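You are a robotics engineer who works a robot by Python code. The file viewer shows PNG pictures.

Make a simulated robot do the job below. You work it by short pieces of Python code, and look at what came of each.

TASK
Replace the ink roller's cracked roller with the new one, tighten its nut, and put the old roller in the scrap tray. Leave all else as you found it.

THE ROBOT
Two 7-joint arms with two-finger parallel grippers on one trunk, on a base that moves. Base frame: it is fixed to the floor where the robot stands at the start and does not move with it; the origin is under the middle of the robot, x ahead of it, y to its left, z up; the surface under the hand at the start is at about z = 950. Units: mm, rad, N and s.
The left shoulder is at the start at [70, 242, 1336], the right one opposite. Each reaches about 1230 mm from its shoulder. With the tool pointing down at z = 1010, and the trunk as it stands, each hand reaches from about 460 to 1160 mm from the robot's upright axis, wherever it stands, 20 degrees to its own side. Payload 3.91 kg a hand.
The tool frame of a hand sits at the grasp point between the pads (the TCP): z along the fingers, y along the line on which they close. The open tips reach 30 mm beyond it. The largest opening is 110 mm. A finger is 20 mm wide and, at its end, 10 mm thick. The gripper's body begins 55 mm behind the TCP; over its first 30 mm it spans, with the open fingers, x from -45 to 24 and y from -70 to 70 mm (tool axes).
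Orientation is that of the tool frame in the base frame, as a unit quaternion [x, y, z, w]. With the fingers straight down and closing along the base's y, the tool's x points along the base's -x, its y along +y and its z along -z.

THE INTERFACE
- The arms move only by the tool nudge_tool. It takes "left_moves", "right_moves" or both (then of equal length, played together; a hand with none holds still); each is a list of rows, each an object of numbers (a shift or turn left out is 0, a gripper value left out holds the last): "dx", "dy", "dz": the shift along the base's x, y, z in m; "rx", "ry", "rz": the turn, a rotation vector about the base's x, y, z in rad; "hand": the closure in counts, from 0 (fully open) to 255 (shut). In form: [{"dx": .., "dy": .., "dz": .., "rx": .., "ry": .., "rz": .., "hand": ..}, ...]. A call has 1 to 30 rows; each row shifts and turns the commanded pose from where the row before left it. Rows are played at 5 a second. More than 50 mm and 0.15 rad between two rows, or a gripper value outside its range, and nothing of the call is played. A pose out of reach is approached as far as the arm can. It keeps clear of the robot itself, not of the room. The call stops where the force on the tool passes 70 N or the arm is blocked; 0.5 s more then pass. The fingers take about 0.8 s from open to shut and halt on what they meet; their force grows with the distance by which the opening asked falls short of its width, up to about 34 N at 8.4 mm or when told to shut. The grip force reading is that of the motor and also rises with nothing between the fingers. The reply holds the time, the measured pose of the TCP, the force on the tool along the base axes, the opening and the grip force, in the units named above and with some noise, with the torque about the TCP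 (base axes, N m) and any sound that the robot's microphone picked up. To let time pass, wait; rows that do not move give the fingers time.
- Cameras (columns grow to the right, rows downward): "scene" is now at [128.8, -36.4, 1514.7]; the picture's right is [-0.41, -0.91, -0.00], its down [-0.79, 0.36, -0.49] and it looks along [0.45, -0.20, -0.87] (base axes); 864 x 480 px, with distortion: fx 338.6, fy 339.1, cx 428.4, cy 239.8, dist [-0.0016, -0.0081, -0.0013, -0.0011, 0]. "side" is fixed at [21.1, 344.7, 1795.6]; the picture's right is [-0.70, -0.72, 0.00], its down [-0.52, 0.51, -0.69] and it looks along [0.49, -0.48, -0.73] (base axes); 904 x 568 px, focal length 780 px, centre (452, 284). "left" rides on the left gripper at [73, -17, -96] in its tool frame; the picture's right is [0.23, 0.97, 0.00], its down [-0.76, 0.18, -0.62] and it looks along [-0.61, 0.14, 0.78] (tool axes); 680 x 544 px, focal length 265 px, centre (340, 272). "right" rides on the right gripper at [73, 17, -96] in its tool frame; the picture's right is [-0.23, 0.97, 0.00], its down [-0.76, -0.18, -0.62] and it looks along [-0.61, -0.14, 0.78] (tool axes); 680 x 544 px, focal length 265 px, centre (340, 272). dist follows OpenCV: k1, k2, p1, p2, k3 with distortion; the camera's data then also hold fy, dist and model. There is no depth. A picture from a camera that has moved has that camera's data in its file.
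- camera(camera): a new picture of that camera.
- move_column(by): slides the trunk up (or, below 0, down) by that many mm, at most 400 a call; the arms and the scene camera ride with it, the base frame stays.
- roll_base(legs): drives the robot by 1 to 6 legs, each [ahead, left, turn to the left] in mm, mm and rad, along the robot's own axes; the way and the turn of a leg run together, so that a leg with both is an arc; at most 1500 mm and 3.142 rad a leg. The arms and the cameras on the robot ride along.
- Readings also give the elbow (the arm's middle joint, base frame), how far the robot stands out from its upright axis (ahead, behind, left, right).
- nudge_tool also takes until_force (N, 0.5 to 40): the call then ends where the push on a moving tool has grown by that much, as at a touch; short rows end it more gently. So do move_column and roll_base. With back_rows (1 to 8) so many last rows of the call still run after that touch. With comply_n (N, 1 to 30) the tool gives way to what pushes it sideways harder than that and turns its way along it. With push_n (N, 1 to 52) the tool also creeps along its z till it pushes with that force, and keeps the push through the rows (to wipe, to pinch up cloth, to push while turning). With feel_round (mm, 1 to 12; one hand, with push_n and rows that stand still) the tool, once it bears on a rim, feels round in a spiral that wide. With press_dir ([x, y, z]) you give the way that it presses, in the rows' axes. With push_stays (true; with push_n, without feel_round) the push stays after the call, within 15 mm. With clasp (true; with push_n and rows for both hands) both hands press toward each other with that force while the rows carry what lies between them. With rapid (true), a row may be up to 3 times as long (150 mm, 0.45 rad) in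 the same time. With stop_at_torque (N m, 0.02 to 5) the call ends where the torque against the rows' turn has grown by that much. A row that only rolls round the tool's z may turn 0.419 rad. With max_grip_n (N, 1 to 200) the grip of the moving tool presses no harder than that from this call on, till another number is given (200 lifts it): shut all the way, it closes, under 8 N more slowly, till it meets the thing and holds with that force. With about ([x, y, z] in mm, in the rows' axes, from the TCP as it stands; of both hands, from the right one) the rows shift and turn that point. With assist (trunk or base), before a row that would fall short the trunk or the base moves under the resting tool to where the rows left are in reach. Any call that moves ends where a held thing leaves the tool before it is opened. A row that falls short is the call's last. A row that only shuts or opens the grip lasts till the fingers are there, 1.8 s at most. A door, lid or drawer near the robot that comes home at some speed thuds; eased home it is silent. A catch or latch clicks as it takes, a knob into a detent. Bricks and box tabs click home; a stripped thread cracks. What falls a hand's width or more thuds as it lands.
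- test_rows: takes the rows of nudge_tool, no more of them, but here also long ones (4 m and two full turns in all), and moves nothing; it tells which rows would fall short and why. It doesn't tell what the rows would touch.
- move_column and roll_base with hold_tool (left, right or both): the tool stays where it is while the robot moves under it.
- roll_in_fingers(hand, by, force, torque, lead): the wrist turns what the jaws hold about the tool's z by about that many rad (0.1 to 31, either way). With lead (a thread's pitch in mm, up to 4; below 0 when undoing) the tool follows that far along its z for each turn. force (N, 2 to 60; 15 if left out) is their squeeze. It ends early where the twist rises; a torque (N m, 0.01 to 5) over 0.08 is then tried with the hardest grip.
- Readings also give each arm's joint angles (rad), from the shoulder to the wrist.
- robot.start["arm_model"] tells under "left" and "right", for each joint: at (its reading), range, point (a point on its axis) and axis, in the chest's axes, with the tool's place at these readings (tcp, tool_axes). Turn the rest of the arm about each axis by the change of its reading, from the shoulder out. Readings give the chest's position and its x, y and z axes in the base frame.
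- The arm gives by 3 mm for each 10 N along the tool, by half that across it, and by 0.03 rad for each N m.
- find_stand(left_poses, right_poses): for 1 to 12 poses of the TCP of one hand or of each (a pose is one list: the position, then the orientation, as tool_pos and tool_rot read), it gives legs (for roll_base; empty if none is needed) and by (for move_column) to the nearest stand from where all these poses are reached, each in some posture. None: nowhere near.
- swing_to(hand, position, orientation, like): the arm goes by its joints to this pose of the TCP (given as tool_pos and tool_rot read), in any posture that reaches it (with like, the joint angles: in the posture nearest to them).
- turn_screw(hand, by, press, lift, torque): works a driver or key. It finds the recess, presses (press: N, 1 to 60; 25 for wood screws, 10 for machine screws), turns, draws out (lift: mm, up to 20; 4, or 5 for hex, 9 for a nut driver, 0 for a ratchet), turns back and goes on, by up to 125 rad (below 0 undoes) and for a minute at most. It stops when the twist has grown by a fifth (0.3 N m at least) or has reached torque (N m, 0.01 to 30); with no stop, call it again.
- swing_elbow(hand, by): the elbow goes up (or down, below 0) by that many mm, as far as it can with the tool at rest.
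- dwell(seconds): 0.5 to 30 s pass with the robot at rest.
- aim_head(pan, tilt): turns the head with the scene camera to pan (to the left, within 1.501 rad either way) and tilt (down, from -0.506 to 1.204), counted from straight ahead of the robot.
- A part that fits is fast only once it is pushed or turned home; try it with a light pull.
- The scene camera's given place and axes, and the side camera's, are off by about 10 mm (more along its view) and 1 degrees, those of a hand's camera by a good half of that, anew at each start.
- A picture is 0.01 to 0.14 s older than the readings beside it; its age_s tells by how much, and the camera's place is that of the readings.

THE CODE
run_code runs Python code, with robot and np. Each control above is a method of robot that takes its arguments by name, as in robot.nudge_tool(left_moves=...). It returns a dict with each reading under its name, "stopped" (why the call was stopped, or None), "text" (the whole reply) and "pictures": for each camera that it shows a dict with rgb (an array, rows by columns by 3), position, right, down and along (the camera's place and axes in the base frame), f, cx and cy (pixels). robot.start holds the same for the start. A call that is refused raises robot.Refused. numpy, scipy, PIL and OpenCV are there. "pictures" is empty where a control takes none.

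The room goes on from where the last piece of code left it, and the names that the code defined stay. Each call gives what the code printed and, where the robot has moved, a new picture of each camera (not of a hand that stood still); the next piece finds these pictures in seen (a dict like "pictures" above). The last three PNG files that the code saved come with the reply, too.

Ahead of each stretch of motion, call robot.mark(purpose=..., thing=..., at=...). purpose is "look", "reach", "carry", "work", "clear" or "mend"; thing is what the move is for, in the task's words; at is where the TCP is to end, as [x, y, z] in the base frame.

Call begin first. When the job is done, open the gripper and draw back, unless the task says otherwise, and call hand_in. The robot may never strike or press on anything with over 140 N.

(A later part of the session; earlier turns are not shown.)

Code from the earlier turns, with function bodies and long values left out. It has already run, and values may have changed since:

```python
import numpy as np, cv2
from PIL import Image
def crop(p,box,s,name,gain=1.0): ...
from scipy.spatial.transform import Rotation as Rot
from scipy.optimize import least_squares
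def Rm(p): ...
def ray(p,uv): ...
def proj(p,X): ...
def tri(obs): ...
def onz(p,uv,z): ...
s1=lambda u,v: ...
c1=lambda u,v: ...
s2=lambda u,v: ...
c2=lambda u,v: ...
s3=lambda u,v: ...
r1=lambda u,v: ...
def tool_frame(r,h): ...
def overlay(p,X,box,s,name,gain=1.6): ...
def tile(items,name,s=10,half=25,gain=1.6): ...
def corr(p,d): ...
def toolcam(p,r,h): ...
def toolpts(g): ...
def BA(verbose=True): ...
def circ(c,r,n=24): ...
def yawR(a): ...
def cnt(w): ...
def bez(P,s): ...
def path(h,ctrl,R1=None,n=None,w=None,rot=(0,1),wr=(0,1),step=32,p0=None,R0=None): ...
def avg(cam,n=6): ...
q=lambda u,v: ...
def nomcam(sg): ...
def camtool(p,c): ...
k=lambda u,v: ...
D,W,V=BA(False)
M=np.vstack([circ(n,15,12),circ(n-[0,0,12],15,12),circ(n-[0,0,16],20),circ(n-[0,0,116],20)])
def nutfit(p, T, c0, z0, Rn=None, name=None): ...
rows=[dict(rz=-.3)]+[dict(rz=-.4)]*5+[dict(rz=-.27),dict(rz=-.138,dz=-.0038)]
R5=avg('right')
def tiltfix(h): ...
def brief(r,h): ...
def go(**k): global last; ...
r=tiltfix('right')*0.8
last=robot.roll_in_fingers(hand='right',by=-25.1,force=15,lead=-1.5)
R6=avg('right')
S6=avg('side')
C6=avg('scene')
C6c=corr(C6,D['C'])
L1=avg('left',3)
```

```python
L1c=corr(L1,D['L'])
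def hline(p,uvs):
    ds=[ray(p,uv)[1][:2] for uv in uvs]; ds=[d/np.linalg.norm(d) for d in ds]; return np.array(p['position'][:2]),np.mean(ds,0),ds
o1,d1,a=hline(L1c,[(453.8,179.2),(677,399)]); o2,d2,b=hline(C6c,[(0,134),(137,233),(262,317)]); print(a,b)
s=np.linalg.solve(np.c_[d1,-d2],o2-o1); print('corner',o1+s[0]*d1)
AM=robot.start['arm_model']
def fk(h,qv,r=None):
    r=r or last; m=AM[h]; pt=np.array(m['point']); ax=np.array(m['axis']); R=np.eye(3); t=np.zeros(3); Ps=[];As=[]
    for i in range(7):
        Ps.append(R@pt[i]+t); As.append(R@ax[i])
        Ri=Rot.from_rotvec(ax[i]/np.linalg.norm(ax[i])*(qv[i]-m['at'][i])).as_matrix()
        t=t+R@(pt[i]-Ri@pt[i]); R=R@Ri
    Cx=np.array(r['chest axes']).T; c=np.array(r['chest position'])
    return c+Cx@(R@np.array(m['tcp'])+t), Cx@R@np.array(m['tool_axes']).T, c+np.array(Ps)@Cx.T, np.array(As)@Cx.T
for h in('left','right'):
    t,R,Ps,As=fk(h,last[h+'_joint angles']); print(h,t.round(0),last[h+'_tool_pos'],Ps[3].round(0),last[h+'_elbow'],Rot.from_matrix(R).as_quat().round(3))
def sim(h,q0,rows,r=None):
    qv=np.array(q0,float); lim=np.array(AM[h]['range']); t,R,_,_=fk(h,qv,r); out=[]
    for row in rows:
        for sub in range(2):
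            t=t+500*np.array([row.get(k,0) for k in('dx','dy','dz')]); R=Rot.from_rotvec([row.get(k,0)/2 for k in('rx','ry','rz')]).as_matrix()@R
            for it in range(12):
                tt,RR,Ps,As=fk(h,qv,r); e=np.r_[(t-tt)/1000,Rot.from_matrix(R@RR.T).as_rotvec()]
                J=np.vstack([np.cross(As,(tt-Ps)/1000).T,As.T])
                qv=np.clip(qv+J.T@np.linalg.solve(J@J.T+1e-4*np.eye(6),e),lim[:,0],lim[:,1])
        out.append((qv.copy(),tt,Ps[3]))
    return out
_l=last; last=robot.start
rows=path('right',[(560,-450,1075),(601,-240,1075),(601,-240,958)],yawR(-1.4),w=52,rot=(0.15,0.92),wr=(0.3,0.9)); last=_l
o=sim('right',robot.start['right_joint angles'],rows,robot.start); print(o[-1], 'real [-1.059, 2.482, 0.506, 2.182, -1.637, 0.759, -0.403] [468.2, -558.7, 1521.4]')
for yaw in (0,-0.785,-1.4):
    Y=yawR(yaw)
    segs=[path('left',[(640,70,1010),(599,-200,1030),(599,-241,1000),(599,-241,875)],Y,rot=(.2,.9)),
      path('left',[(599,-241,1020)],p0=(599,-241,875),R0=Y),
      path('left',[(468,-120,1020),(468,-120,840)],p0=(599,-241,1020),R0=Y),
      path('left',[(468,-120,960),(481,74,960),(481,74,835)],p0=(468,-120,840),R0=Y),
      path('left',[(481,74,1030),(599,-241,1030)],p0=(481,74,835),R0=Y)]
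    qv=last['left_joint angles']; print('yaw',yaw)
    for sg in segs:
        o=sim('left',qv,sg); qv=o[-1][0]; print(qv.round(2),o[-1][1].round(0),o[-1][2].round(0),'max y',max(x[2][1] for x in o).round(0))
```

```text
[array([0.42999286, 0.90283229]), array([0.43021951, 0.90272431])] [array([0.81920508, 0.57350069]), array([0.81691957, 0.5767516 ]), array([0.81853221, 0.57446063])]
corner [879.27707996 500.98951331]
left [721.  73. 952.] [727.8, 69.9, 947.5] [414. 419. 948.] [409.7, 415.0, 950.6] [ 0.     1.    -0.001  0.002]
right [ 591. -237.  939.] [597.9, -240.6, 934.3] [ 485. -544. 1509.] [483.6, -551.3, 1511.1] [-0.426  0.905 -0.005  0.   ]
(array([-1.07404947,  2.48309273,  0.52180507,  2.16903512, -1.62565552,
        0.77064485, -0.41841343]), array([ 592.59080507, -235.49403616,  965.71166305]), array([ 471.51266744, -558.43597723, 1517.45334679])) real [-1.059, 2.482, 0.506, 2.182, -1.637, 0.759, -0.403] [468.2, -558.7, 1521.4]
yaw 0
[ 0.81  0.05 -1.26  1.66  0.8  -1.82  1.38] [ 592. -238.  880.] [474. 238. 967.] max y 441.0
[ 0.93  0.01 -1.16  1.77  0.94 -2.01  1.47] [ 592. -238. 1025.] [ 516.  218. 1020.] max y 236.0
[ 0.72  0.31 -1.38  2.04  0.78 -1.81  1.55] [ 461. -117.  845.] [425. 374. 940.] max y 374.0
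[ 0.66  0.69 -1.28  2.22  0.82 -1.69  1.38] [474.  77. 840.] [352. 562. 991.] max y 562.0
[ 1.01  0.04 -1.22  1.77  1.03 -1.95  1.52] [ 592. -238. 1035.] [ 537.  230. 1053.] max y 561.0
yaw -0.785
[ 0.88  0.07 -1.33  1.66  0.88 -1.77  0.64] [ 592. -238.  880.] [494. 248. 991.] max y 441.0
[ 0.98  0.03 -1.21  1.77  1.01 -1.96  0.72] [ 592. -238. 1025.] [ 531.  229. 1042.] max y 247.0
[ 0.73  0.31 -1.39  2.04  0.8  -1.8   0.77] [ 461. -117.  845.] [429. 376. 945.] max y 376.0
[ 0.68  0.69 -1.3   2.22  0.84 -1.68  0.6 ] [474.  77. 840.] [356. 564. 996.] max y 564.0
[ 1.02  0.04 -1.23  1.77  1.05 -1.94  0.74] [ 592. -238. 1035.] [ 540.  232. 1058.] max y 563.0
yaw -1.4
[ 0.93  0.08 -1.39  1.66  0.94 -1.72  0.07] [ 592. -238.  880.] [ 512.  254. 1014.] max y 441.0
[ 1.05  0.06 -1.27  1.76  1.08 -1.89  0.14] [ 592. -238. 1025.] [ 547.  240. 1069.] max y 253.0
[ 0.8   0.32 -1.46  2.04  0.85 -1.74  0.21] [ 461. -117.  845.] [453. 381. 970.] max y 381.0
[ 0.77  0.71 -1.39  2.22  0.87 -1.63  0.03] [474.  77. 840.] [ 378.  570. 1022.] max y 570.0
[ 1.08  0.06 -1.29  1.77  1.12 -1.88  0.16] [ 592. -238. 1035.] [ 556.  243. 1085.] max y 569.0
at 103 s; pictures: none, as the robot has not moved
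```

```python
def ik_step(h,qv,t,R,r,n=25):
    lim=np.array(AM[h]['range'])
    for it in range(n):
        tt,RR,Ps,As=fk(h,qv,r); e=np.r_[(t-tt)/1000,Rot.from_matrix(R@RR.T).as_rotvec()]
        if np.linalg.norm(e)<1e-4: break
        J=np.vstack([np.cross(As,(tt-Ps)/1000).T,As.T])
        dq=J.T@np.linalg.solve(J@J.T+1e-4*np.eye(6),e)
        bad=((qv<=lim[:,0]+1e-6)&(dq<0))|((qv>=lim[:,1]-1e-6)&(dq>0))
        if bad.any():
            J[:,bad]=0; dq=J.T@np.linalg.solve(J@J.T+1e-4*np.eye(6),e)
        qv=np.clip(qv+dq,lim[:,0],lim[:,1])
    return qv,tt,Ps[3]
def sim(h,q0,rows,r=None):
    qv=np.array(q0,float); t,R,_,_=fk(h,qv,r); out=[]
    for row in rows:
        for sub in range(2):
            t=t+500*np.array([row.get(k,0) for k in('dx','dy','dz')]); R=Rot.from_rotvec([row.get(k,0)/2 for k in('rx','ry','rz')]).as_matrix()@R
            qv,tt,el=ik_step(h,qv,t,R,r)
        out.append((qv.copy(),tt,el))
    return out
def posture(h,q0,t,R,ey,r):
    lim=np.array(AM[h]['range'])
    def f(qv):
        tt,RR,Ps,As=fk(h,qv,r); return np.r_[tt-t,300*Rot.from_matrix(R@RR.T).as_rotvec(),0.05*(Ps[3][1]-ey)]
    return least_squares(f,np.clip(q0,lim[:,0]+.021,lim[:,1]-.021),bounds=(lim[:,0]+.02,lim[:,1]-.02)).x
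Y=yawR(-0.785); OFF=np.array([-7,3,4.5])
for up in (0,150):
    r=dict(last); r['chest position']=list(np.array(last['chest position'])+[0,0,up])
    p0=np.array(last['left_tool_pos'])+[0,0,up]
    segs=[path('left',[(680,-70,1000+up*.6),(599,-241,1030),(599,-241,875)],Y,rot=(.3,.9),p0=p0),
      path('left',[(599,-241,1015)],p0=(599,-241,875),R0=Y),
      path('left',[(468,-140,1015),(468,-140,840)],p0=(599,-241,1015),R0=Y),
      path('left',[(468,-140,905)],p0=(468,-140,840),R0=Y),
      'swing',
      path('left',[(481,74,835)],p0=(481,74,900),R0=Y),
      path('left',[(481,74,900),(500,-160,1040),(599,-241,1030)],p0=(481,74,835),R0=Y),
      path('left',[(599,-241,875)],p0=(599,-241,1030),R0=Y)]
    qv=last['left_joint angles']; print('up',up)
    for sg in segs:
        if sg=='swing':
            o=sim('left',qv,path('left',[(481,74,900)],p0=(468,-140,905),R0=Y),r); print('  plain:',o[-1][2].round(0))
            q1=posture('left',qv,np.array([481,74,900])+OFF,Y.as_matrix(),370,r)
            o=[(qq,fk('left',qq,r)[0],fk('left',qq,r)[2][3]) for qq in np.linspace(qv,q1,7)]; print([x[1].round(0).tolist() for x in o])
        else: o=sim('left',qv,sg,r)
        qv=o[-1][0]; print(qv.round(2),o[-1][1].round(0),o[-1][2].round(0),'max y',max(x[2][1] for x in o).round(0))
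```

```text
up 0
[ 0.85  0.06 -1.3   1.66  0.85 -1.79  0.62] [ 592. -238.  880.] [486. 244. 980.] max y 420.0
[ 0.95  0.03 -1.18  1.76  0.97 -1.98  0.7 ] [ 592. -238. 1020.] [ 521.  224. 1028.] max y 243.0
[ 0.72  0.27 -1.38  2.01  0.78 -1.82  0.77] [ 461. -137.  845.] [427. 354. 936.] max y 354.0
[ 0.76  0.25 -1.32  2.08  0.85 -1.92  0.81] [ 461. -137.  910.] [446. 342. 951.] max y 351.0
  plain: [ 371.  560. 1006.]
[[461.0, -137.0, 910.0], [467.0, -105.0, 908.0], [472.0, -71.0, 907.0], [475.0, -35.0, 905.0], [477.0, 1.0, 904.0], [476.0, 39.0, 904.0], [474.0, 77.0, 904.0]]
[ 0.45  0.57 -0.94  2.3   0.77 -1.99  0.46] [474.  77. 904.] [299. 511. 916.] max y 511.0
[ 0.4   0.59 -0.99  2.22  0.69 -1.87  0.41] [474.  77. 839.] [274. 520. 909.] max y 520.0
[ 0.99  0.03 -1.2   1.77  1.02 -1.97  0.73] [ 592. -238. 1034.] [ 534.  226. 1047.] max y 514.0
[ 0.88  0.07 -1.33  1.66  0.88 -1.77  0.65] [ 592. -238.  879.] [495. 247. 992.] max y 247.0
up 150
[ 0.68  0.05 -1.3   1.48  0.66 -1.63  0.48] [ 592. -238.  880.] [ 421.  234. 1067.] max y 415.0
[ 0.76  0.04 -1.22  1.65  0.75 -1.84  0.55] [ 592. -238. 1020.] [ 456.  232. 1099.] max y 236.0
[ 0.53  0.27 -1.37  1.8   0.57 -1.64  0.6 ] [ 461. -137.  845.] [ 348.  352. 1027.] max y 352.0
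[ 0.57  0.26 -1.33  1.9   0.62 -1.75  0.63] [ 461. -137.  910.] [ 364.  352. 1037.] max y 353.0
  plain: [ 308.  551. 1100.]
[[461.0, -137.0, 910.0], [468.0, -126.0, 920.0], [476.0, -104.0, 926.0], [483.0, -72.0, 927.0], [486.0, -30.0, 923.0], [484.0, 20.0, 915.0], [474.0, 77.0, 905.0]]
[-0.02  0.27 -0.57  2.1   0.23 -1.93 -0.11] [474.  77. 905.] [ 93. 370. 955.] max y 370.0
[-0.05  0.28 -0.59  1.99  0.21 -1.79 -0.13] [474.  77. 840.] [ 78. 374. 955.] max y 374.0
[ 0.64 -0.03 -1.06  1.67  0.58 -1.97  0.43] [ 592. -238. 1035.] [ 408.  197. 1059.] max y 370.0
[ 0.56 -0.   -1.14  1.47  0.5  -1.71  0.36] [ 592. -238.  880.] [ 371.  210. 1031.] max y 210.0
at 103 s; pictures: none, as the robot has not moved
```

```python
robot.mark(purpose='carry',thing='nut',at=[598,-241,1084])
last=robot.move_column(by=150); print(last['text'])
R7=avg('right'); S7=avg('side'); C7=avg('scene')
crop(R7,(270,130,410,330),5,'a.png',2.2)
b=overlay(corr(S7,D['S']),[W['nut']],(430,260,500,330),12,'b.png',2.2)
```

```text
t: 105.8
left_tool_pos: [728.4, 69.5, 1099.1]
left_tool_rot: [0.0, 1.0, 0.001, -0.002]
left_ft_force: [0.5, 0.9, -0.8]
left_wrist_torque: [0.0, 0.06, 0.04]
left_gripper_width: 110.0
left_grip_force: 0.1
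left_joint angles: [0.674, 0.374, -0.752, 1.826, 0.777, -2.018, 0.902]
left_elbow: [411.3, 416.6, 1098.2]
right_tool_pos: [599.6, -240.2, 1083.8]
right_tool_rot: [-0.426, 0.905, 0.0, -0.003]
right_ft_force: [0.0, -0.2, -0.9]
right_wrist_torque: [0.0, -0.04, -0.01]
right_gripper_width: 28.9
right_grip_force: 32.8
right_joint angles: [-1.1, 2.503, 0.49, 2.162, -1.679, 0.726, -2.658]
right_elbow: [480.8, -552.1, 1659.6]
trunk travel left (down, up): [-930.0, 10.0]
robot x, y, heading: [0.4, -0.6, 0.004]
stands out: [795.0, 270.0, 507.0, 647.0]
chest position: [14.8, -1.1, 1484.2]
chest axes: [[1.0, 0.0, -0.0096], [0.0, 1.0, 0.0012], [0.0096, -0.0012, 1.0]]
head pan, tilt: [-0.424, 1.045]
at 106 s; pictures: scene, right, left, side, a.png, b.png
```

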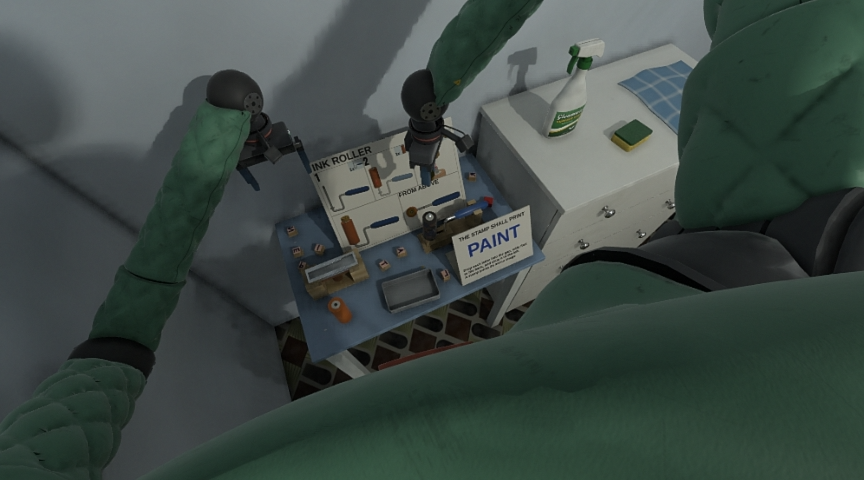

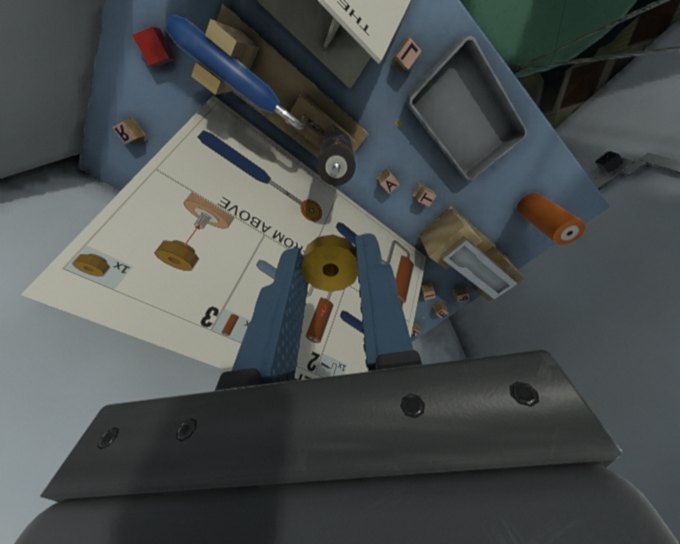

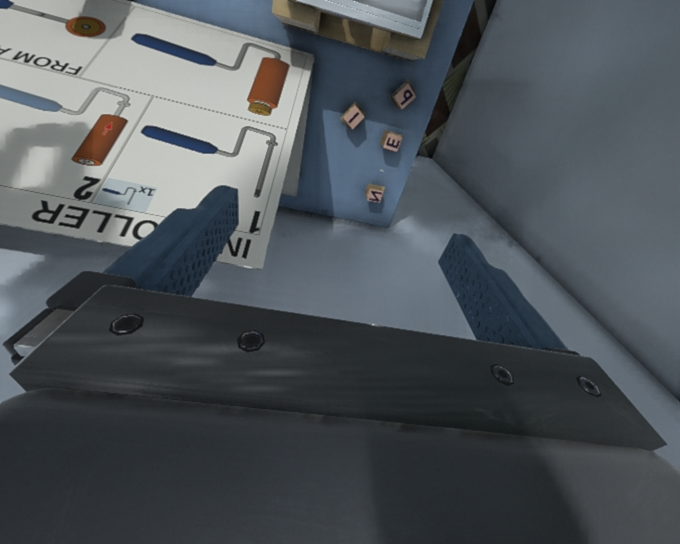

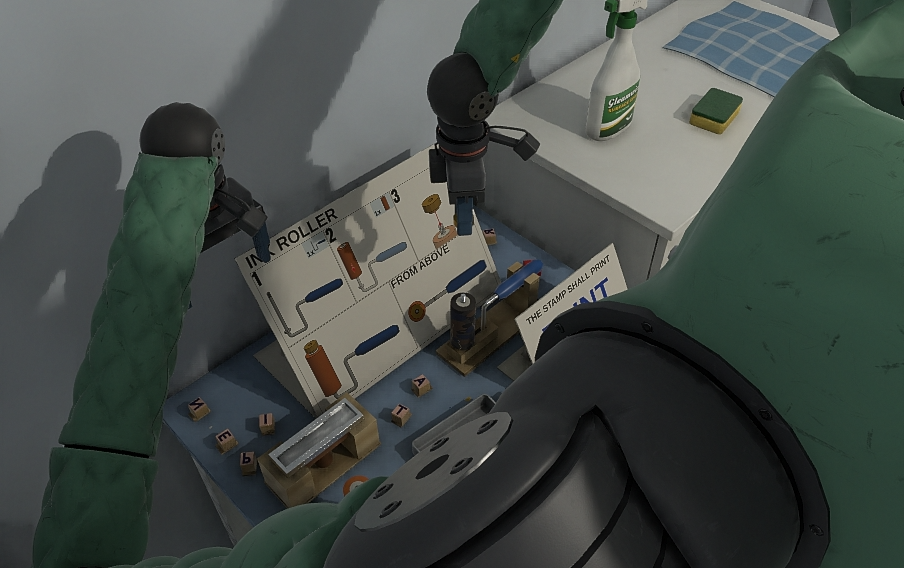

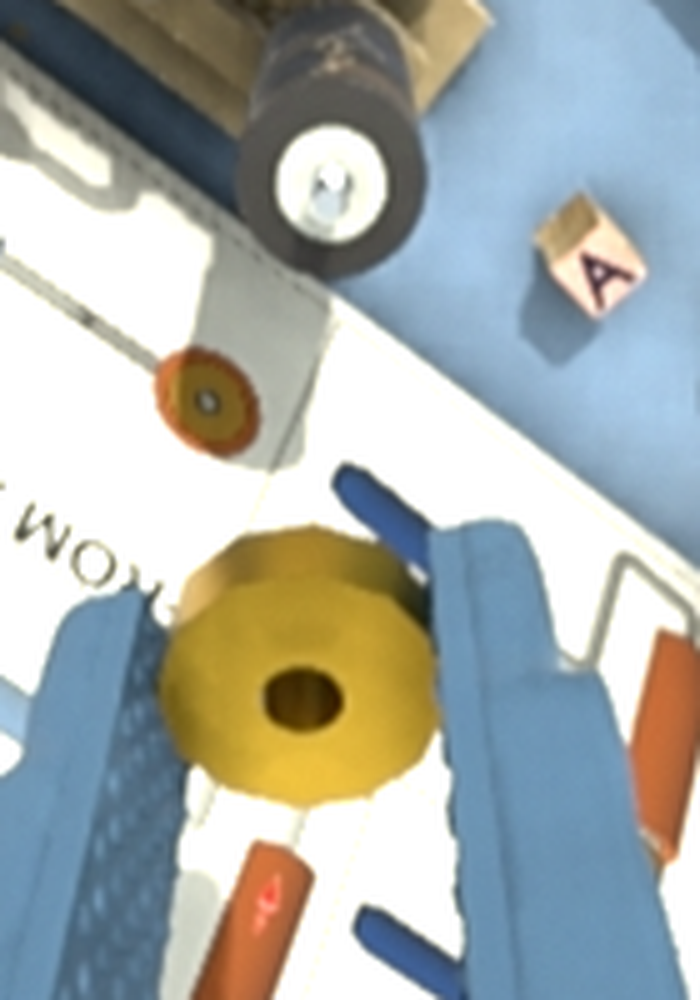

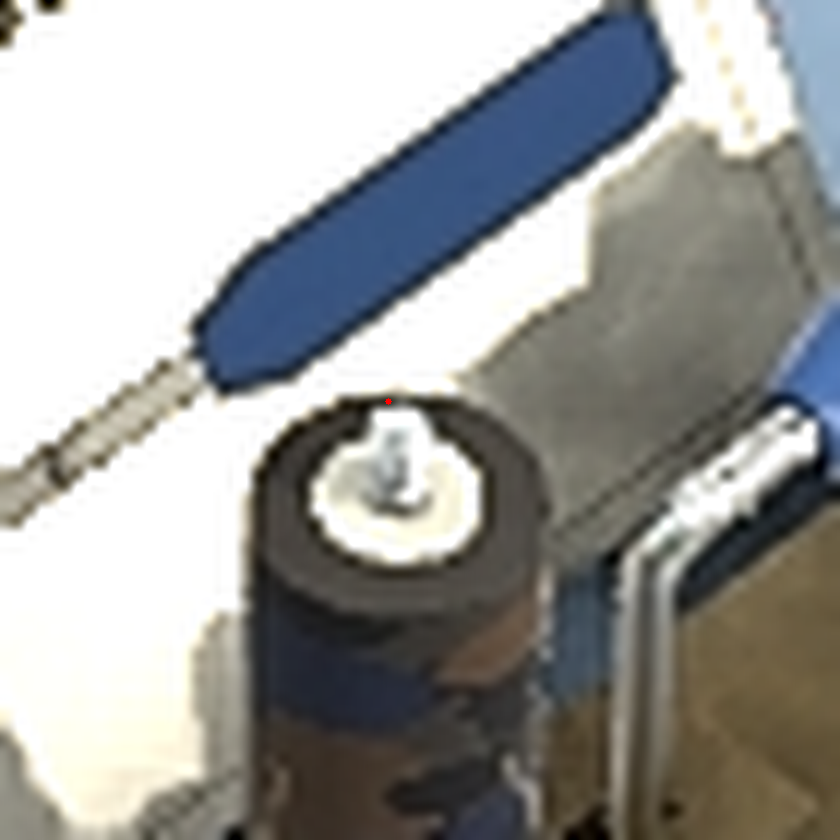

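```python
Y=yawR(-0.785)
lrows=path('left',[(680,-70,1100),(598,-242,1060),(598,-242,945)],Y,w=62,rot=(.15,.9),wr=(.1,.8),n=16)
rrows=path('right',[(565,-490,1084)],n=10)+[dict(dx=0.)]*6
o=sim('left',last['left_joint angles'],lrows); print([x[2].round(0).tolist() for x in o])
print(robot.test_rows(left_moves=lrows,right_moves=rrows)['text'])
robot.mark(purpose='reach',thing='cracked roller',at=[598,-242,875])
go(left_moves=lrows,right_moves=rrows)
L8=avg('left'); S8=avg('side')
crop(L8,(270,110,410,290),6,'a.png',1.6)
```

```text
[[421.0, 418.0, 1104.0], [425.0, 409.0, 1103.0], [429.0, 397.0, 1102.0], [433.0, 383.0, 1101.0], [438.0, 368.0, 1100.0], [442.0, 351.0, 1099.0], [446.0, 334.0, 1099.0], [449.0, 316.0, 1098.0], [452.0, 298.0, 1098.0], [453.0, 281.0, 1097.0], [453.0, 266.0, 1096.0], [451.0, 254.0, 1094.0], [449.0, 245.0, 1092.0], [446.0, 240.0, 1089.0], [441.0, 237.0, 1084.0], [438.0, 237.0, 1081.0]]
right hand would fall short: row 7, 8, 9, 10 (row 7: joint 7 at its end (1 is at the shoulder); short by 11.0 mm and 0.0 rad; another posture of the arm reaches the last pose; with assist the robot looks for a place from which the rows are in reach)
t: 107.2
left_tool_pos: [705.8, 9.5, 1095.1]
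left_tool_rot: [0.01, 1.0, 0.003, -0.001]
left_ft_force: [1.0, 0.6, -0.2]
left_wrist_torque: [-0.15, 0.04, 0.0]
left_gripper_width: 95.0
left_grip_force: 0.0
left_joint angles: [0.81, 0.401, -0.99, 1.831, 0.915, -1.909, 1.086]
left_elbow: [456.7, 422.7, 1147.7]
right_tool_pos: [588.6, -315.8, 1083.9]
right_tool_rot: [-0.425, 0.905, -0.002, -0.003]
right_ft_force: [0.5, -0.3, -0.9]
right_wrist_torque: [-0.01, 0.07, 0.01]
right_gripper_width: 28.9
right_grip_force: 32.2
right_joint angles: [-1.033, 2.379, 0.391, 2.173, -1.688, 0.724, -2.789]
right_elbow: [433.0, -604.0, 1660.9]
left joints allow a turn about the tool's z of: [4.189, -1.92]
right joints allow a turn about the tool's z of: [5.76, -0.175]
the left forearm leant on something, up to 25 N
stops so far: 1
stopped in row 5 (left hand): the arm was blocked; the commanded pose is now the measured one
at 107 s; pictures: scene, right, left, side, a.png
```

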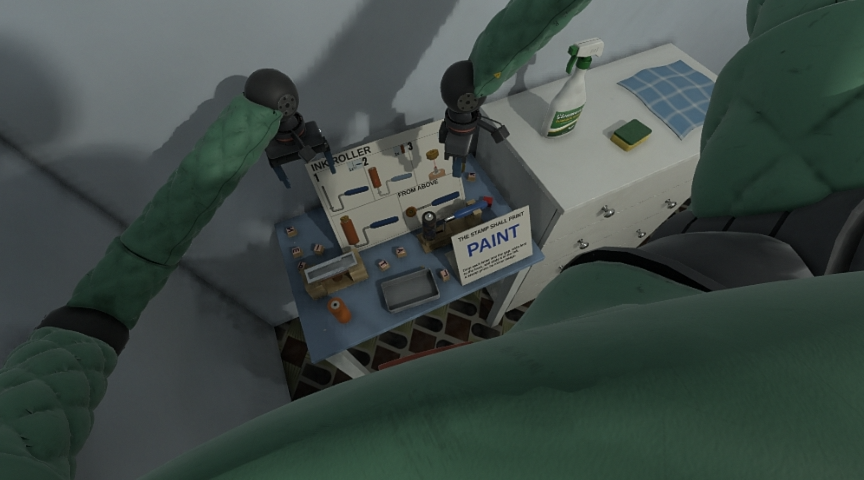

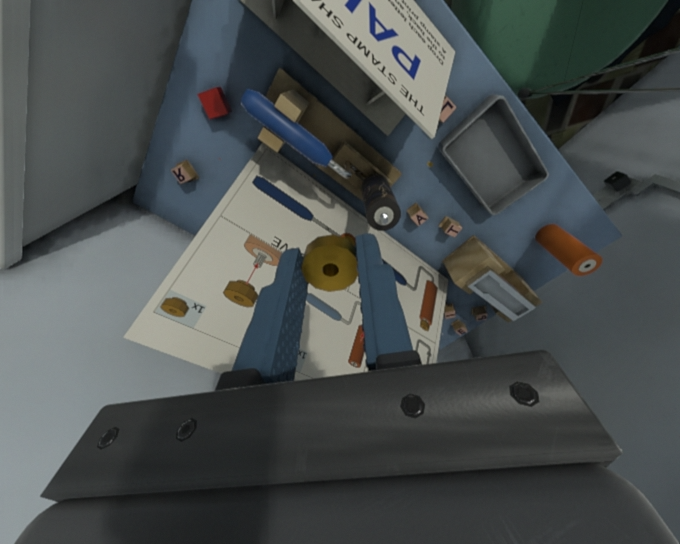

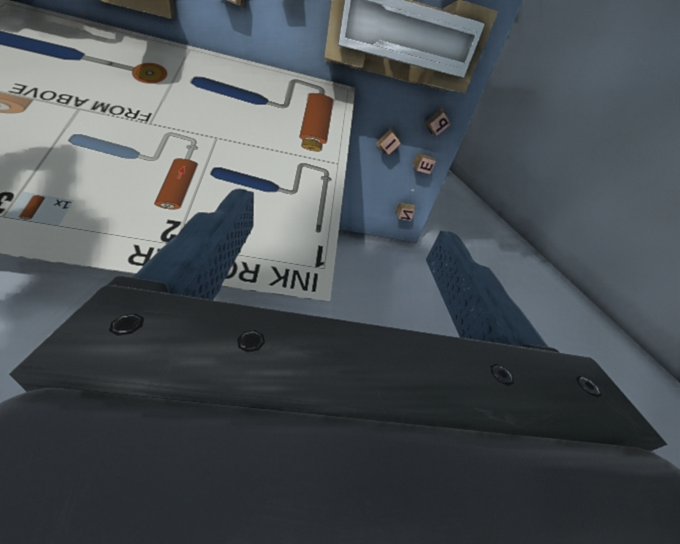

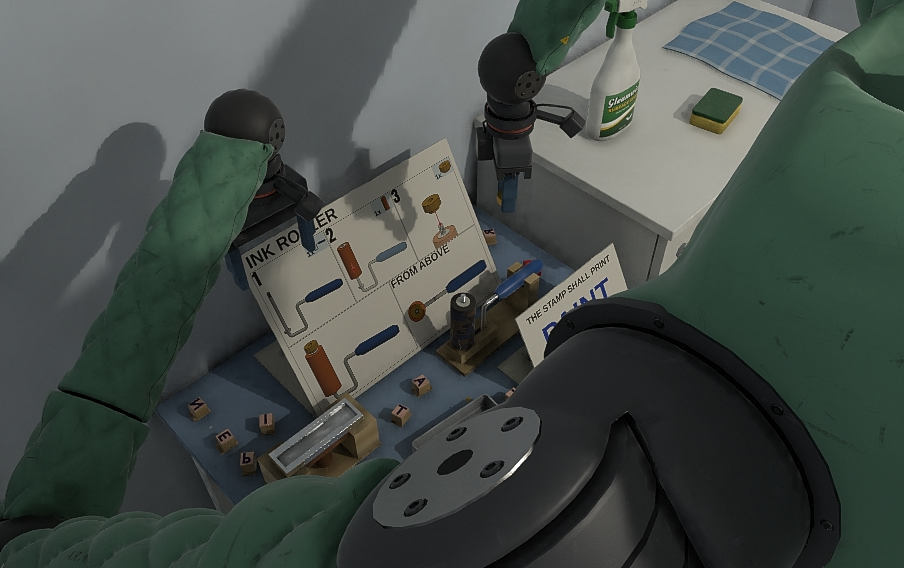

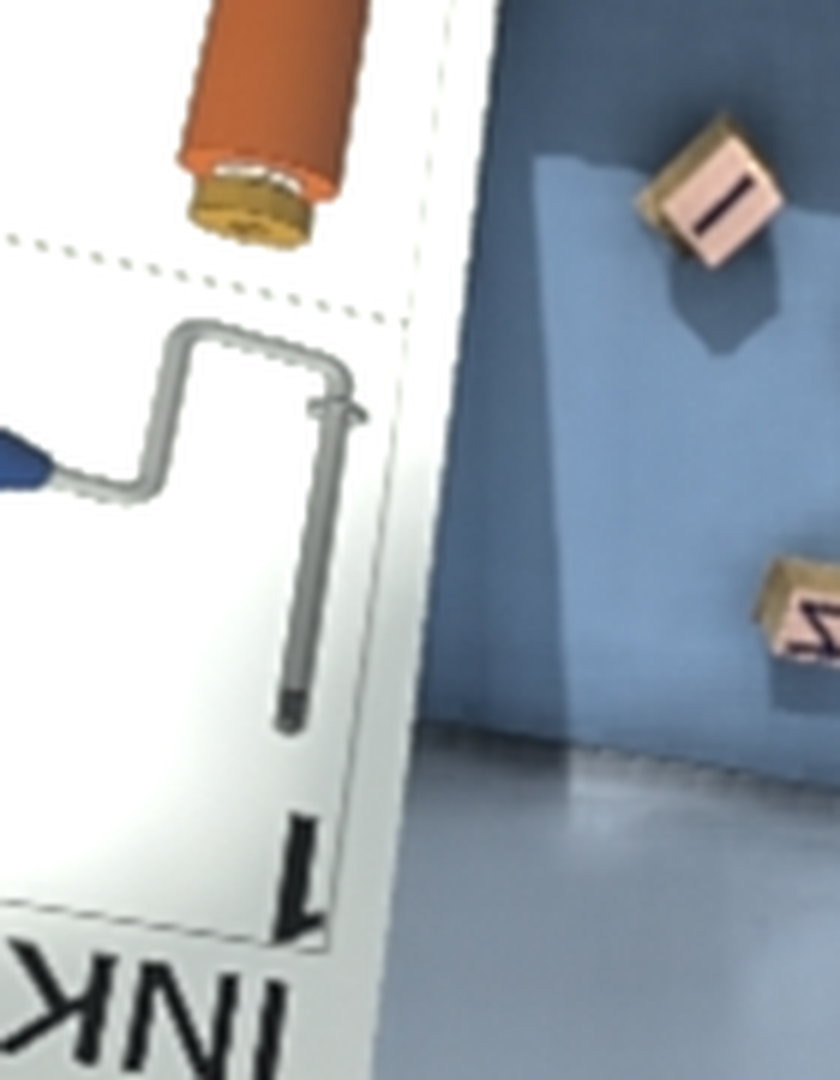

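```python
print(last['stands out'],last['robot x, y, heading'],last['chest position'],last['trunk travel left (down, up)'])
C8=avg('scene'); C8c=corr(C8,D['C']); Sc=corr(S8,D['S'])
print('base edge',tri([(V['C'],(420,355)),(C8c,(420,355))]))
print('bottle',onz(Sc,(610,128),950),tri([(Sc,(627,18)),(C8c,(584,63))]),'dresser corner',tri([(Sc,(672,233)),(C8c,(565,211))]))
# floor map from the earlier right-hand views
def floormap(p,z=0):
    xs=np.arange(900,-900,-3.); ys=np.arange(700,-1700,-3.); X,Yy=np.meshgrid(xs,ys,indexing='ij'); Q=np.c_[X.ravel(),Yy.ravel(),np.full(X.size,z)]
    uv=proj(p,Q); dep=(Q-p['position'])@p['along']; uv[dep<1]=-10
    a=cv2.remap(np.clip(p['rgb']*2,0,255).astype(np.uint8),uv[:,0].reshape(X.shape).astype('f'),uv[:,1].reshape(X.shape).astype('f'),cv2.INTER_LINEAR)
    for x in (-300,0,300): cv2.line(a,(0,int((900-x)/3)),(800,int((900-x)/3)),(255,0,0),1)
    for y in (500,0,-500,-1000): cv2.line(a,(int((700-y)/3),0),(int((700-y)/3),600),(255,0,0),1)
    return a
Image.fromarray(np.vstack([floormap(V['R1']),floormap(corr(R5,D['R']))])).save('a.png')
for sh in (170,200,230):
    r=dict(last); r['chest position']=list(np.array(last['chest position'])+[0,-sh,0])
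    p0=np.array(last['left_tool_pos'])+[0,-sh,0]
    segs=[path('left',[(598,-241,1080),(598,-241,875)],Y,rot=(0,.7),p0=p0),
      path('left',[(599,-241,1015)],p0=(599,-241,875),R0=Y),
      path('left',[(468,-130,1015),(468,-130,840)],p0=(599,-241,1015),R0=Y),
      path('left',[(468,-130,960),(481,74,960),(481,74,835)],p0=(468,-130,840),R0=Y),
      path('left',[(481,74,1030),(599,-241,1030)],p0=(481,74,835),R0=Y),
      path('left',[(599,-241,875)],p0=(599,-241,1030),R0=Y)]
    qv=last['left_joint angles']; print('shift',sh)
    for sg in segs:
        o=sim('left',qv,sg,r); qv=o[-1][0]; print(qv.round(2),o[-1][1].round(0),o[-1][2].round(0),'max y',max(x[2][1] for x in o).round(0))
```

```text
[767.0, 270.0, 514.0, 706.0] [0.3, -0.7, 0.002] [14.5, -1.3, 1483.8] [-930.0, 10.0]
base edge (array([ 1136. ,  -255.9, -3603.1]), [13.7, 13.7])
bottle [ 674.2 -701.1  950. ] (array([ 667.2, -685.2, 1175.1]), [1.7, 1.7]) dresser corner (array([ 432.5, -554.1,  941.2]), [0.2, 0.2])
shift 170
[ 0.7   0.36 -1.33  1.73  0.76 -1.57  0.48] [ 591. -237.  880.] [ 417.  233. 1093.] max y 255.0
[ 0.8   0.37 -1.25  1.91  0.88 -1.77  0.56] [ 591. -237. 1020.] [ 453.  239. 1130.] max y 239.0
[ 0.55  0.61 -1.39  2.    0.65 -1.51  0.56] [ 460. -126.  845.] [ 324.  354. 1090.] max y 357.0
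[ 0.52  0.96 -1.32  2.05  0.75 -1.29  0.35] [473.  78. 840.] [ 250.  498. 1191.] max y 502.0
[ 0.84  0.38 -1.27  1.92  0.92 -1.77  0.59] [ 591. -237. 1035.] [ 464.  242. 1145.] max y 505.0
[ 0.73  0.37 -1.36  1.73  0.78 -1.55  0.5 ] [ 591. -237.  880.] [ 424.  235. 1101.] max y 243.0
shift 200
[ 0.69  0.41 -1.32  1.76  0.77 -1.56  0.46] [ 591. -237.  880.] [ 407.  229. 1096.] max y 237.0
[ 0.79  0.43 -1.23  1.94  0.89 -1.76  0.54] [ 591. -237. 1020.] [ 443.  236. 1133.] max y 236.0
[ 0.54  0.66 -1.36  2.02  0.65 -1.49  0.53] [ 460. -126.  845.] [ 310.  348. 1100.] max y 352.0
[ 0.5   1.01 -1.3   2.05  0.76 -1.26  0.31] [473.  78. 840.] [ 236.  483. 1206.] max y 489.0
[ 0.82  0.43 -1.25  1.96  0.93 -1.76  0.57] [ 591. -237. 1035.] [ 454.  239. 1147.] max y 492.0
[ 0.72  0.42 -1.35  1.76  0.78 -1.55  0.48] [ 591. -237.  880.] [ 414.  231. 1104.] max y 240.0
shift 230
[ 0.68  0.46 -1.3   1.79  0.77 -1.56  0.44] [ 591. -237.  880.] [ 396.  224. 1100.] max y 231.0
[ 0.78  0.48 -1.22  1.97  0.9  -1.75  0.52] [ 591. -237. 1020.] [ 431.  233. 1137.] max y 233.0
[ 0.52  0.71 -1.34  2.04  0.66 -1.47  0.49] [ 460. -126.  845.] [ 296.  342. 1111.] max y 347.0
[ 0.48  1.05 -1.28  2.04  0.78 -1.22  0.27] [473.  78. 840.] [ 222.  468. 1222.] max y 474.0
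[ 0.81  0.49 -1.23  1.99  0.93 -1.76  0.54] [ 591. -237. 1035.] [ 442.  236. 1151.] max y 477.0
[ 0.7   0.47 -1.33  1.79  0.79 -1.54  0.45] [ 591. -237.  880.] [ 403.  227. 1107.] max y 237.0
at 107 s; pictures: a.png
```

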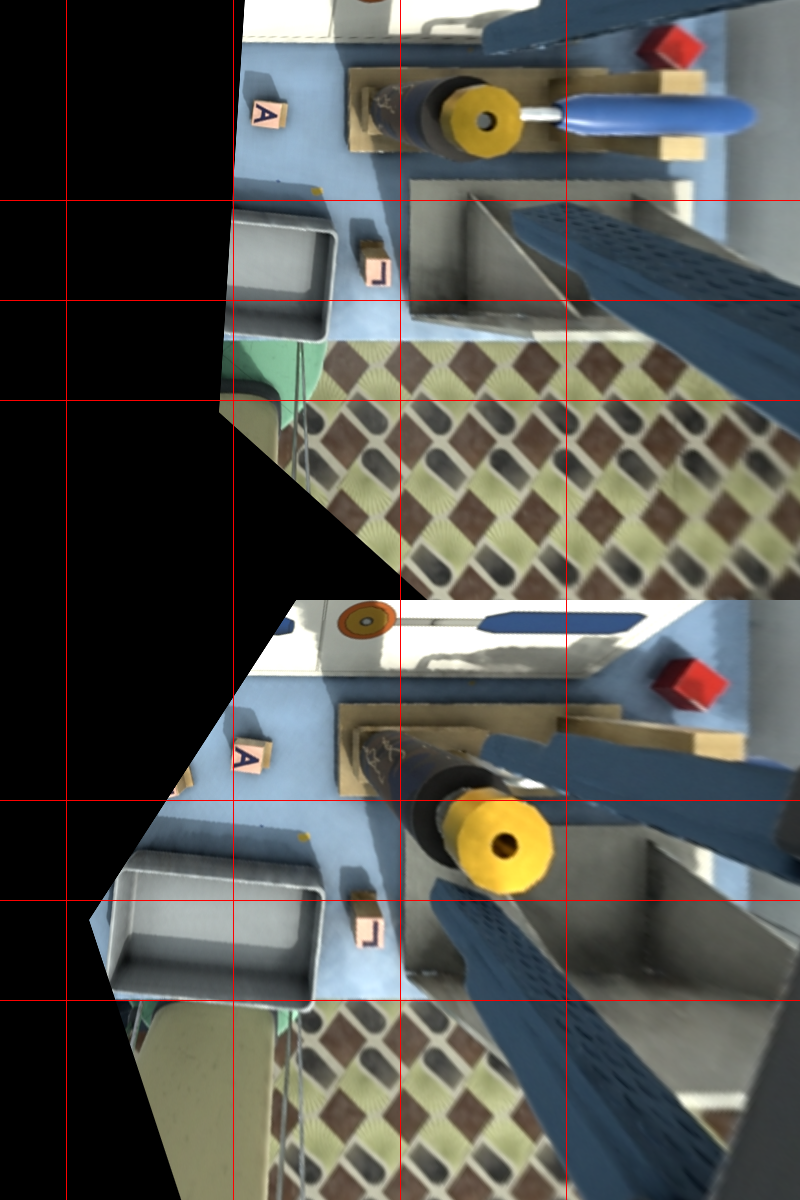

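```python
robot.mark(purpose='mend',thing='cracked roller',at=[706,-190,1095])
last=robot.roll_base(legs=[[0,-200,0]]); print(last['text'])
```

```text
t: 109.3
left_tool_pos: [704.5, -190.9, 1096.0]
left_tool_rot: [0.01, 1.0, 0.002, 0.0]
left_ft_force: [-0.2, 0.6, -0.2]
left_wrist_torque: [-0.03, 0.02, 0.0]
left_gripper_width: 95.0
left_grip_force: 0.0
left_joint angles: [0.81, 0.401, -0.988, 1.836, 0.915, -1.909, 1.086]
left_elbow: [452.3, 222.6, 1147.8]
right_tool_pos: [587.5, -514.4, 1086.8]
right_tool_rot: [-0.425, 0.905, -0.001, -0.001]
right_ft_force: [-0.3, -0.6, -0.2]
right_wrist_torque: [-0.03, 0.01, -0.01]
right_gripper_width: 28.9
right_grip_force: 32.5
right_joint angles: [-1.033, 2.375, 0.391, 2.178, -1.695, 0.721, -2.784]
right_elbow: [432.8, -809.2, 1660.0]
the left forearm leant on something, up to 11 N
trunk travel left (down, up): [-930.0, 10.0]
robot x, y, heading: [-0.6, -202.8, 0.004]
stands out: [766.0, 270.0, 516.0, 706.0]
chest position: [14.1, -201.7, 1483.1]
chest axes: [[1.0, -0.0004, -0.0093], [0.0004, 1.0, 0.0001], [0.0093, -0.0001, 1.0]]
head pan, tilt: [-0.424, 1.045]
stops so far: 1
at 109 s; pictures: scene, right, left, side
```

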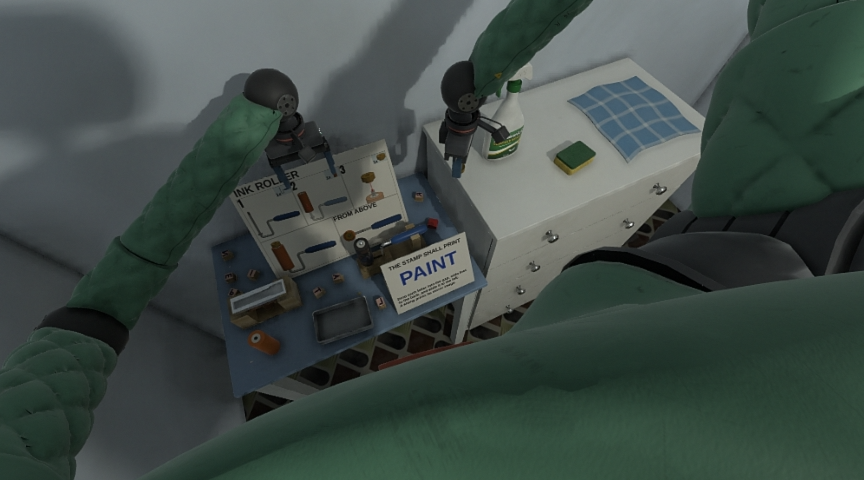

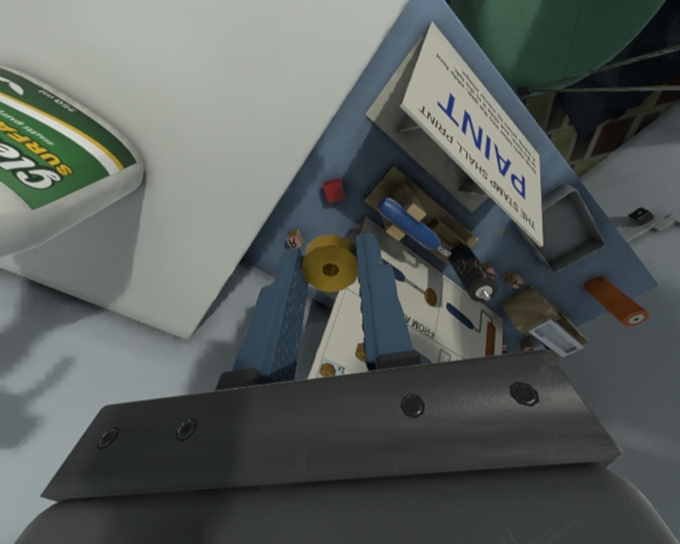

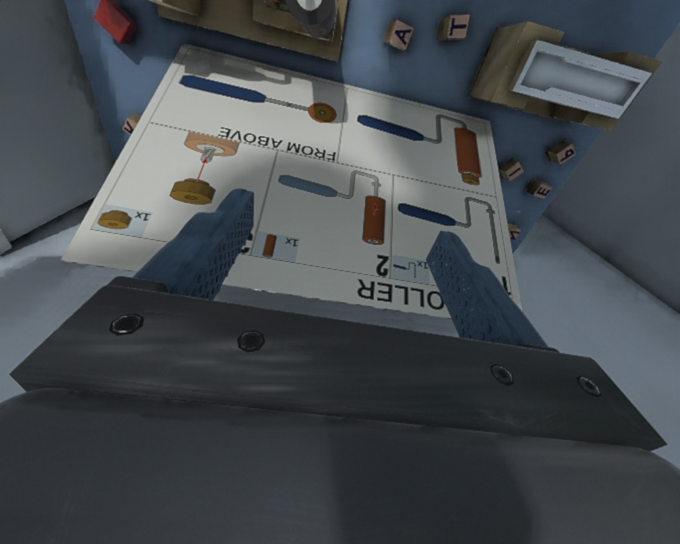

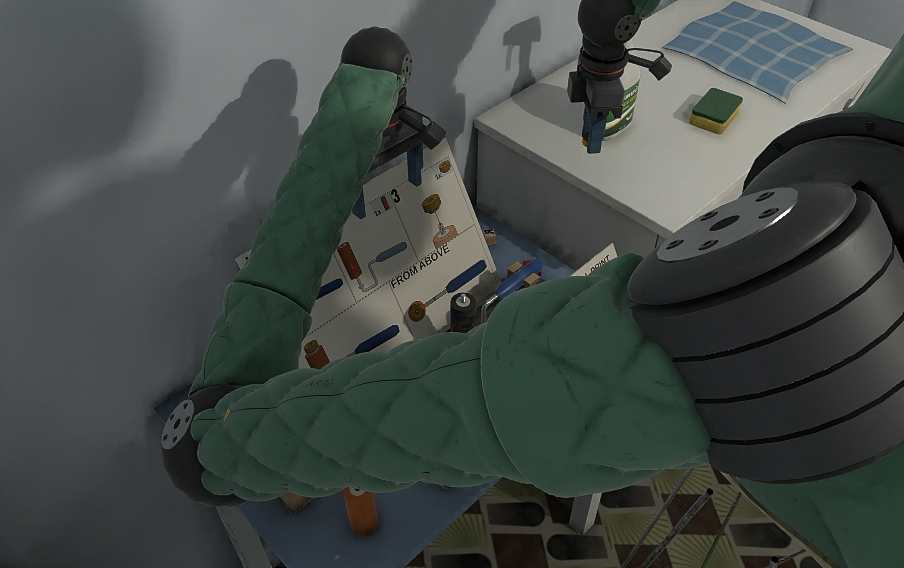

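```python
OFF=fk('left',last['left_joint angles'])[0]-np.array(last['left_tool_pos']); print(OFF)
for ey in (200,170,140,110):
    q1=posture('left',np.array(last['left_joint angles']),np.array([598,-242,945])+OFF,Y.as_matrix(),ey,last)
    print('ey',ey,q1.round(2),[fk('left',qq)[0].round(0).tolist() for qq in np.linspace(last['left_joint angles'],q1,5)])
    segs=[path('left',[(598,-241,875)],p0=(598,-241,945),R0=Y),
      path('left',[(599,-241,1015)],p0=(599,-241,875),R0=Y),
      path('left',[(468,-130,1015),(468,-130,840)],p0=(599,-241,1015),R0=Y),
      path('left',[(468,-130,960),(481,74,960),(481,74,835)],p0=(468,-130,840),R0=Y),
      path('left',[(481,74,900),(500,-160,1040),(599,-241,1020)],p0=(481,74,835),R0=Y),
      path('left',[(599,-241,875)],p0=(599,-241,1020),R0=Y)]
    qv=q1
    for sg in segs:
        o=sim('left',qv,sg); qv=o[-1][0]; print(qv.round(2),o[-1][1].round(0),o[-1][2].round(0),'max y',max(x[2][1] for x in o).round(0),'min j6',min(x[0][5] for x in o).round(2))
```

```text
[-6.38123183  3.24936766  5.43226358]
ey 200 [ 0.57  0.35 -1.07  1.86  0.67 -1.8   0.36] [[698.0, -188.0, 1101.0], [676.0, -200.0, 1060.0], [650.0, -213.0, 1021.0], [622.0, -226.0, 985.0], [592.0, -239.0, 950.0]]
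[ 0.53  0.35 -1.1   1.76  0.62 -1.69  0.32] [ 592. -239.  880.] [ 349.  198. 1041.] max y 200.0 min j6 -1.77
[ 0.61  0.34 -1.03  1.94  0.73 -1.92  0.4 ] [ 592. -239. 1020.] [ 388.  195. 1066.] max y 200.0 min j6 -1.92
[ 0.33  0.6  -1.12  2.02  0.55 -1.61  0.37] [ 461. -128.  845.] [ 240.  322. 1046.] max y 323.0 min j6 -1.92
[ 0.25  0.94 -0.98  2.05  0.7  -1.38  0.18] [474.  76. 840.] [ 179.  462. 1151.] max y 467.0 min j6 -1.69
[ 0.63  0.35 -1.04  1.95  0.75 -1.91  0.41] [ 592. -239. 1025.] [ 394.  198. 1072.] max y 464.0 min j6 -1.92
[ 0.54  0.36 -1.12  1.76  0.63 -1.68  0.33] [ 592. -239.  880.] [ 354.  201. 1045.] max y 203.0 min j6 -1.88
ey 170 [ 0.46  0.29 -0.94  1.86  0.56 -1.88  0.26] [[698.0, -188.0, 1101.0], [676.0, -201.0, 1060.0], [650.0, -214.0, 1020.0], [622.0, -227.0, 984.0], [592.0, -239.0, 950.0]]
[ 0.43  0.29 -0.97  1.76  0.52 -1.75  0.22] [ 592. -239.  880.] [ 311.  171. 1011.] max y 172.0 min j6 -1.84
[ 0.51  0.27 -0.9   1.94  0.61 -2.    0.29] [ 592. -239. 1020.] [ 351.  162. 1031.] max y 172.0 min j6 -2.0
[ 0.21  0.54 -0.96  2.02  0.47 -1.68  0.25] [ 461. -128.  845.] [ 193.  295. 1016.] max y 295.0 min j6 -2.01
[ 0.1   0.86 -0.78  2.05  0.65 -1.47  0.08] [474.  76. 840.] [ 136.  437. 1112.] max y 441.0 min j6 -1.77
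[ 0.53  0.28 -0.92  1.95  0.64 -2.    0.31] [ 592. -239. 1025.] [ 358.  167. 1037.] max y 438.0 min j6 -2.01
[ 0.44  0.3  -0.99  1.76  0.54 -1.74  0.24] [ 592. -239.  880.] [ 317.  176. 1016.] max y 176.0 min j6 -1.96
ey 140 [ 0.39  0.23 -0.84  1.86  0.46 -1.93  0.16] [[698.0, -188.0, 1101.0], [676.0, -204.0, 1060.0], [651.0, -218.0, 1021.0], [622.0, -229.0, 985.0], [592.0, -239.0, 950.0]]
[ 0.35  0.24 -0.87  1.76  0.42 -1.8   0.13] [ 592. -239.  880.] [279. 144. 990.] max y 144.0 min j6 -1.89
[ 0.5   0.26 -0.89  1.94  0.6  -2.01  0.28] [ 592. -239. 1020.] [ 346.  157. 1027.] max y 157.0 min j6 -2.01
[ 0.2   0.54 -0.96  2.02  0.47 -1.68  0.25] [ 461. -128.  845.] [ 191.  294. 1015.] max y 295.0 min j6 -2.01
[ 0.09  0.86 -0.77  2.05  0.65 -1.47  0.08] [474.  76. 840.] [ 135.  436. 1111.] max y 440.0 min j6 -1.77
[ 0.53  0.28 -0.92  1.95  0.64 -2.    0.31] [ 592. -239. 1025.] [ 358.  167. 1037.] max y 437.0 min j6 -2.01
[ 0.44  0.3  -0.99  1.76  0.54 -1.74  0.24] [ 592. -239.  880.] [ 317.  176. 1016.] max y 176.0 min j6 -1.96
ey 110 [ 0.32  0.17 -0.76  1.86  0.37 -1.96  0.07] [[698.0, -188.0, 1101.0], [676.0, -207.0, 1061.0], [652.0, -222.0, 1022.0], [623.0, -233.0, 986.0], [592.0, -239.0, 950.0]]
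[ 0.29  0.18 -0.78  1.76  0.34 -1.83  0.05] [ 592. -239.  880.] [251. 116. 975.] max y 116.0 min j6 -1.93
[ 0.5   0.26 -0.89  1.94  0.6  -2.01  0.28] [ 592. -239. 1020.] [ 346.  157. 1027.] max y 157.0 min j6 -2.01
[ 0.2   0.54 -0.96  2.02  0.47 -1.68  0.25] [ 461. -128.  845.] [ 191.  294. 1015.] max y 295.0 min j6 -2.01
[ 0.09  0.86 -0.77  2.05  0.65 -1.47  0.08] [474.  76. 840.] [ 135.  436. 1111.] max y 440.0 min j6 -1.77
[ 0.53  0.28 -0.92  1.95  0.64 -2.    0.31] [ 592. -239. 1025.] [ 358.  167. 1037.] max y 437.0 min j6 -2.01
[ 0.44  0.3  -0.99  1.76  0.54 -1.74  0.24] [ 592. -239.  880.] [ 317.  176. 1016.] max y 176.0 min j6 -1.96
at 109 s; pictures: none, as the robot has not moved
```

```python
lrows=path('left',[(598,-242,1060),(598,-242,945)],Y,w=60,rot=(0,.9),wr=(0,.8),n=9)
t=robot.test_rows(left_moves=lrows)['text']; print(t)
if t.startswith('every'):
    robot.mark(purpose='reach',thing='cracked roller',at=[598,-242,875])
    go(left_moves=lrows)
    L9=avg('left'); S9=avg('side'); C9=avg('scene'); r9=last
    crop(L9,(270,110,410,290),6,'a.png',1.6)
```

```text
every row is in reach
t: 112.0
left_tool_pos: [597.7, -244.9, 946.5]
left_tool_rot: [0.379, 0.925, 0.001, -0.002]
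left_ft_force: [0.4, -0.3, -0.1]
left_wrist_torque: [0.03, 0.03, -0.01]
left_gripper_width: 60.7
left_grip_force: 0.0
left_joint angles: [0.862, 0.443, -1.424, 1.859, 0.908, -1.578, 0.586]
left_elbow: [454.0, 241.8, 1158.0]
left joints allow a turn about the tool's z of: [3.84, -3.316]
stops so far: 1
at 112 s; pictures: scene, left, side, a.png
```

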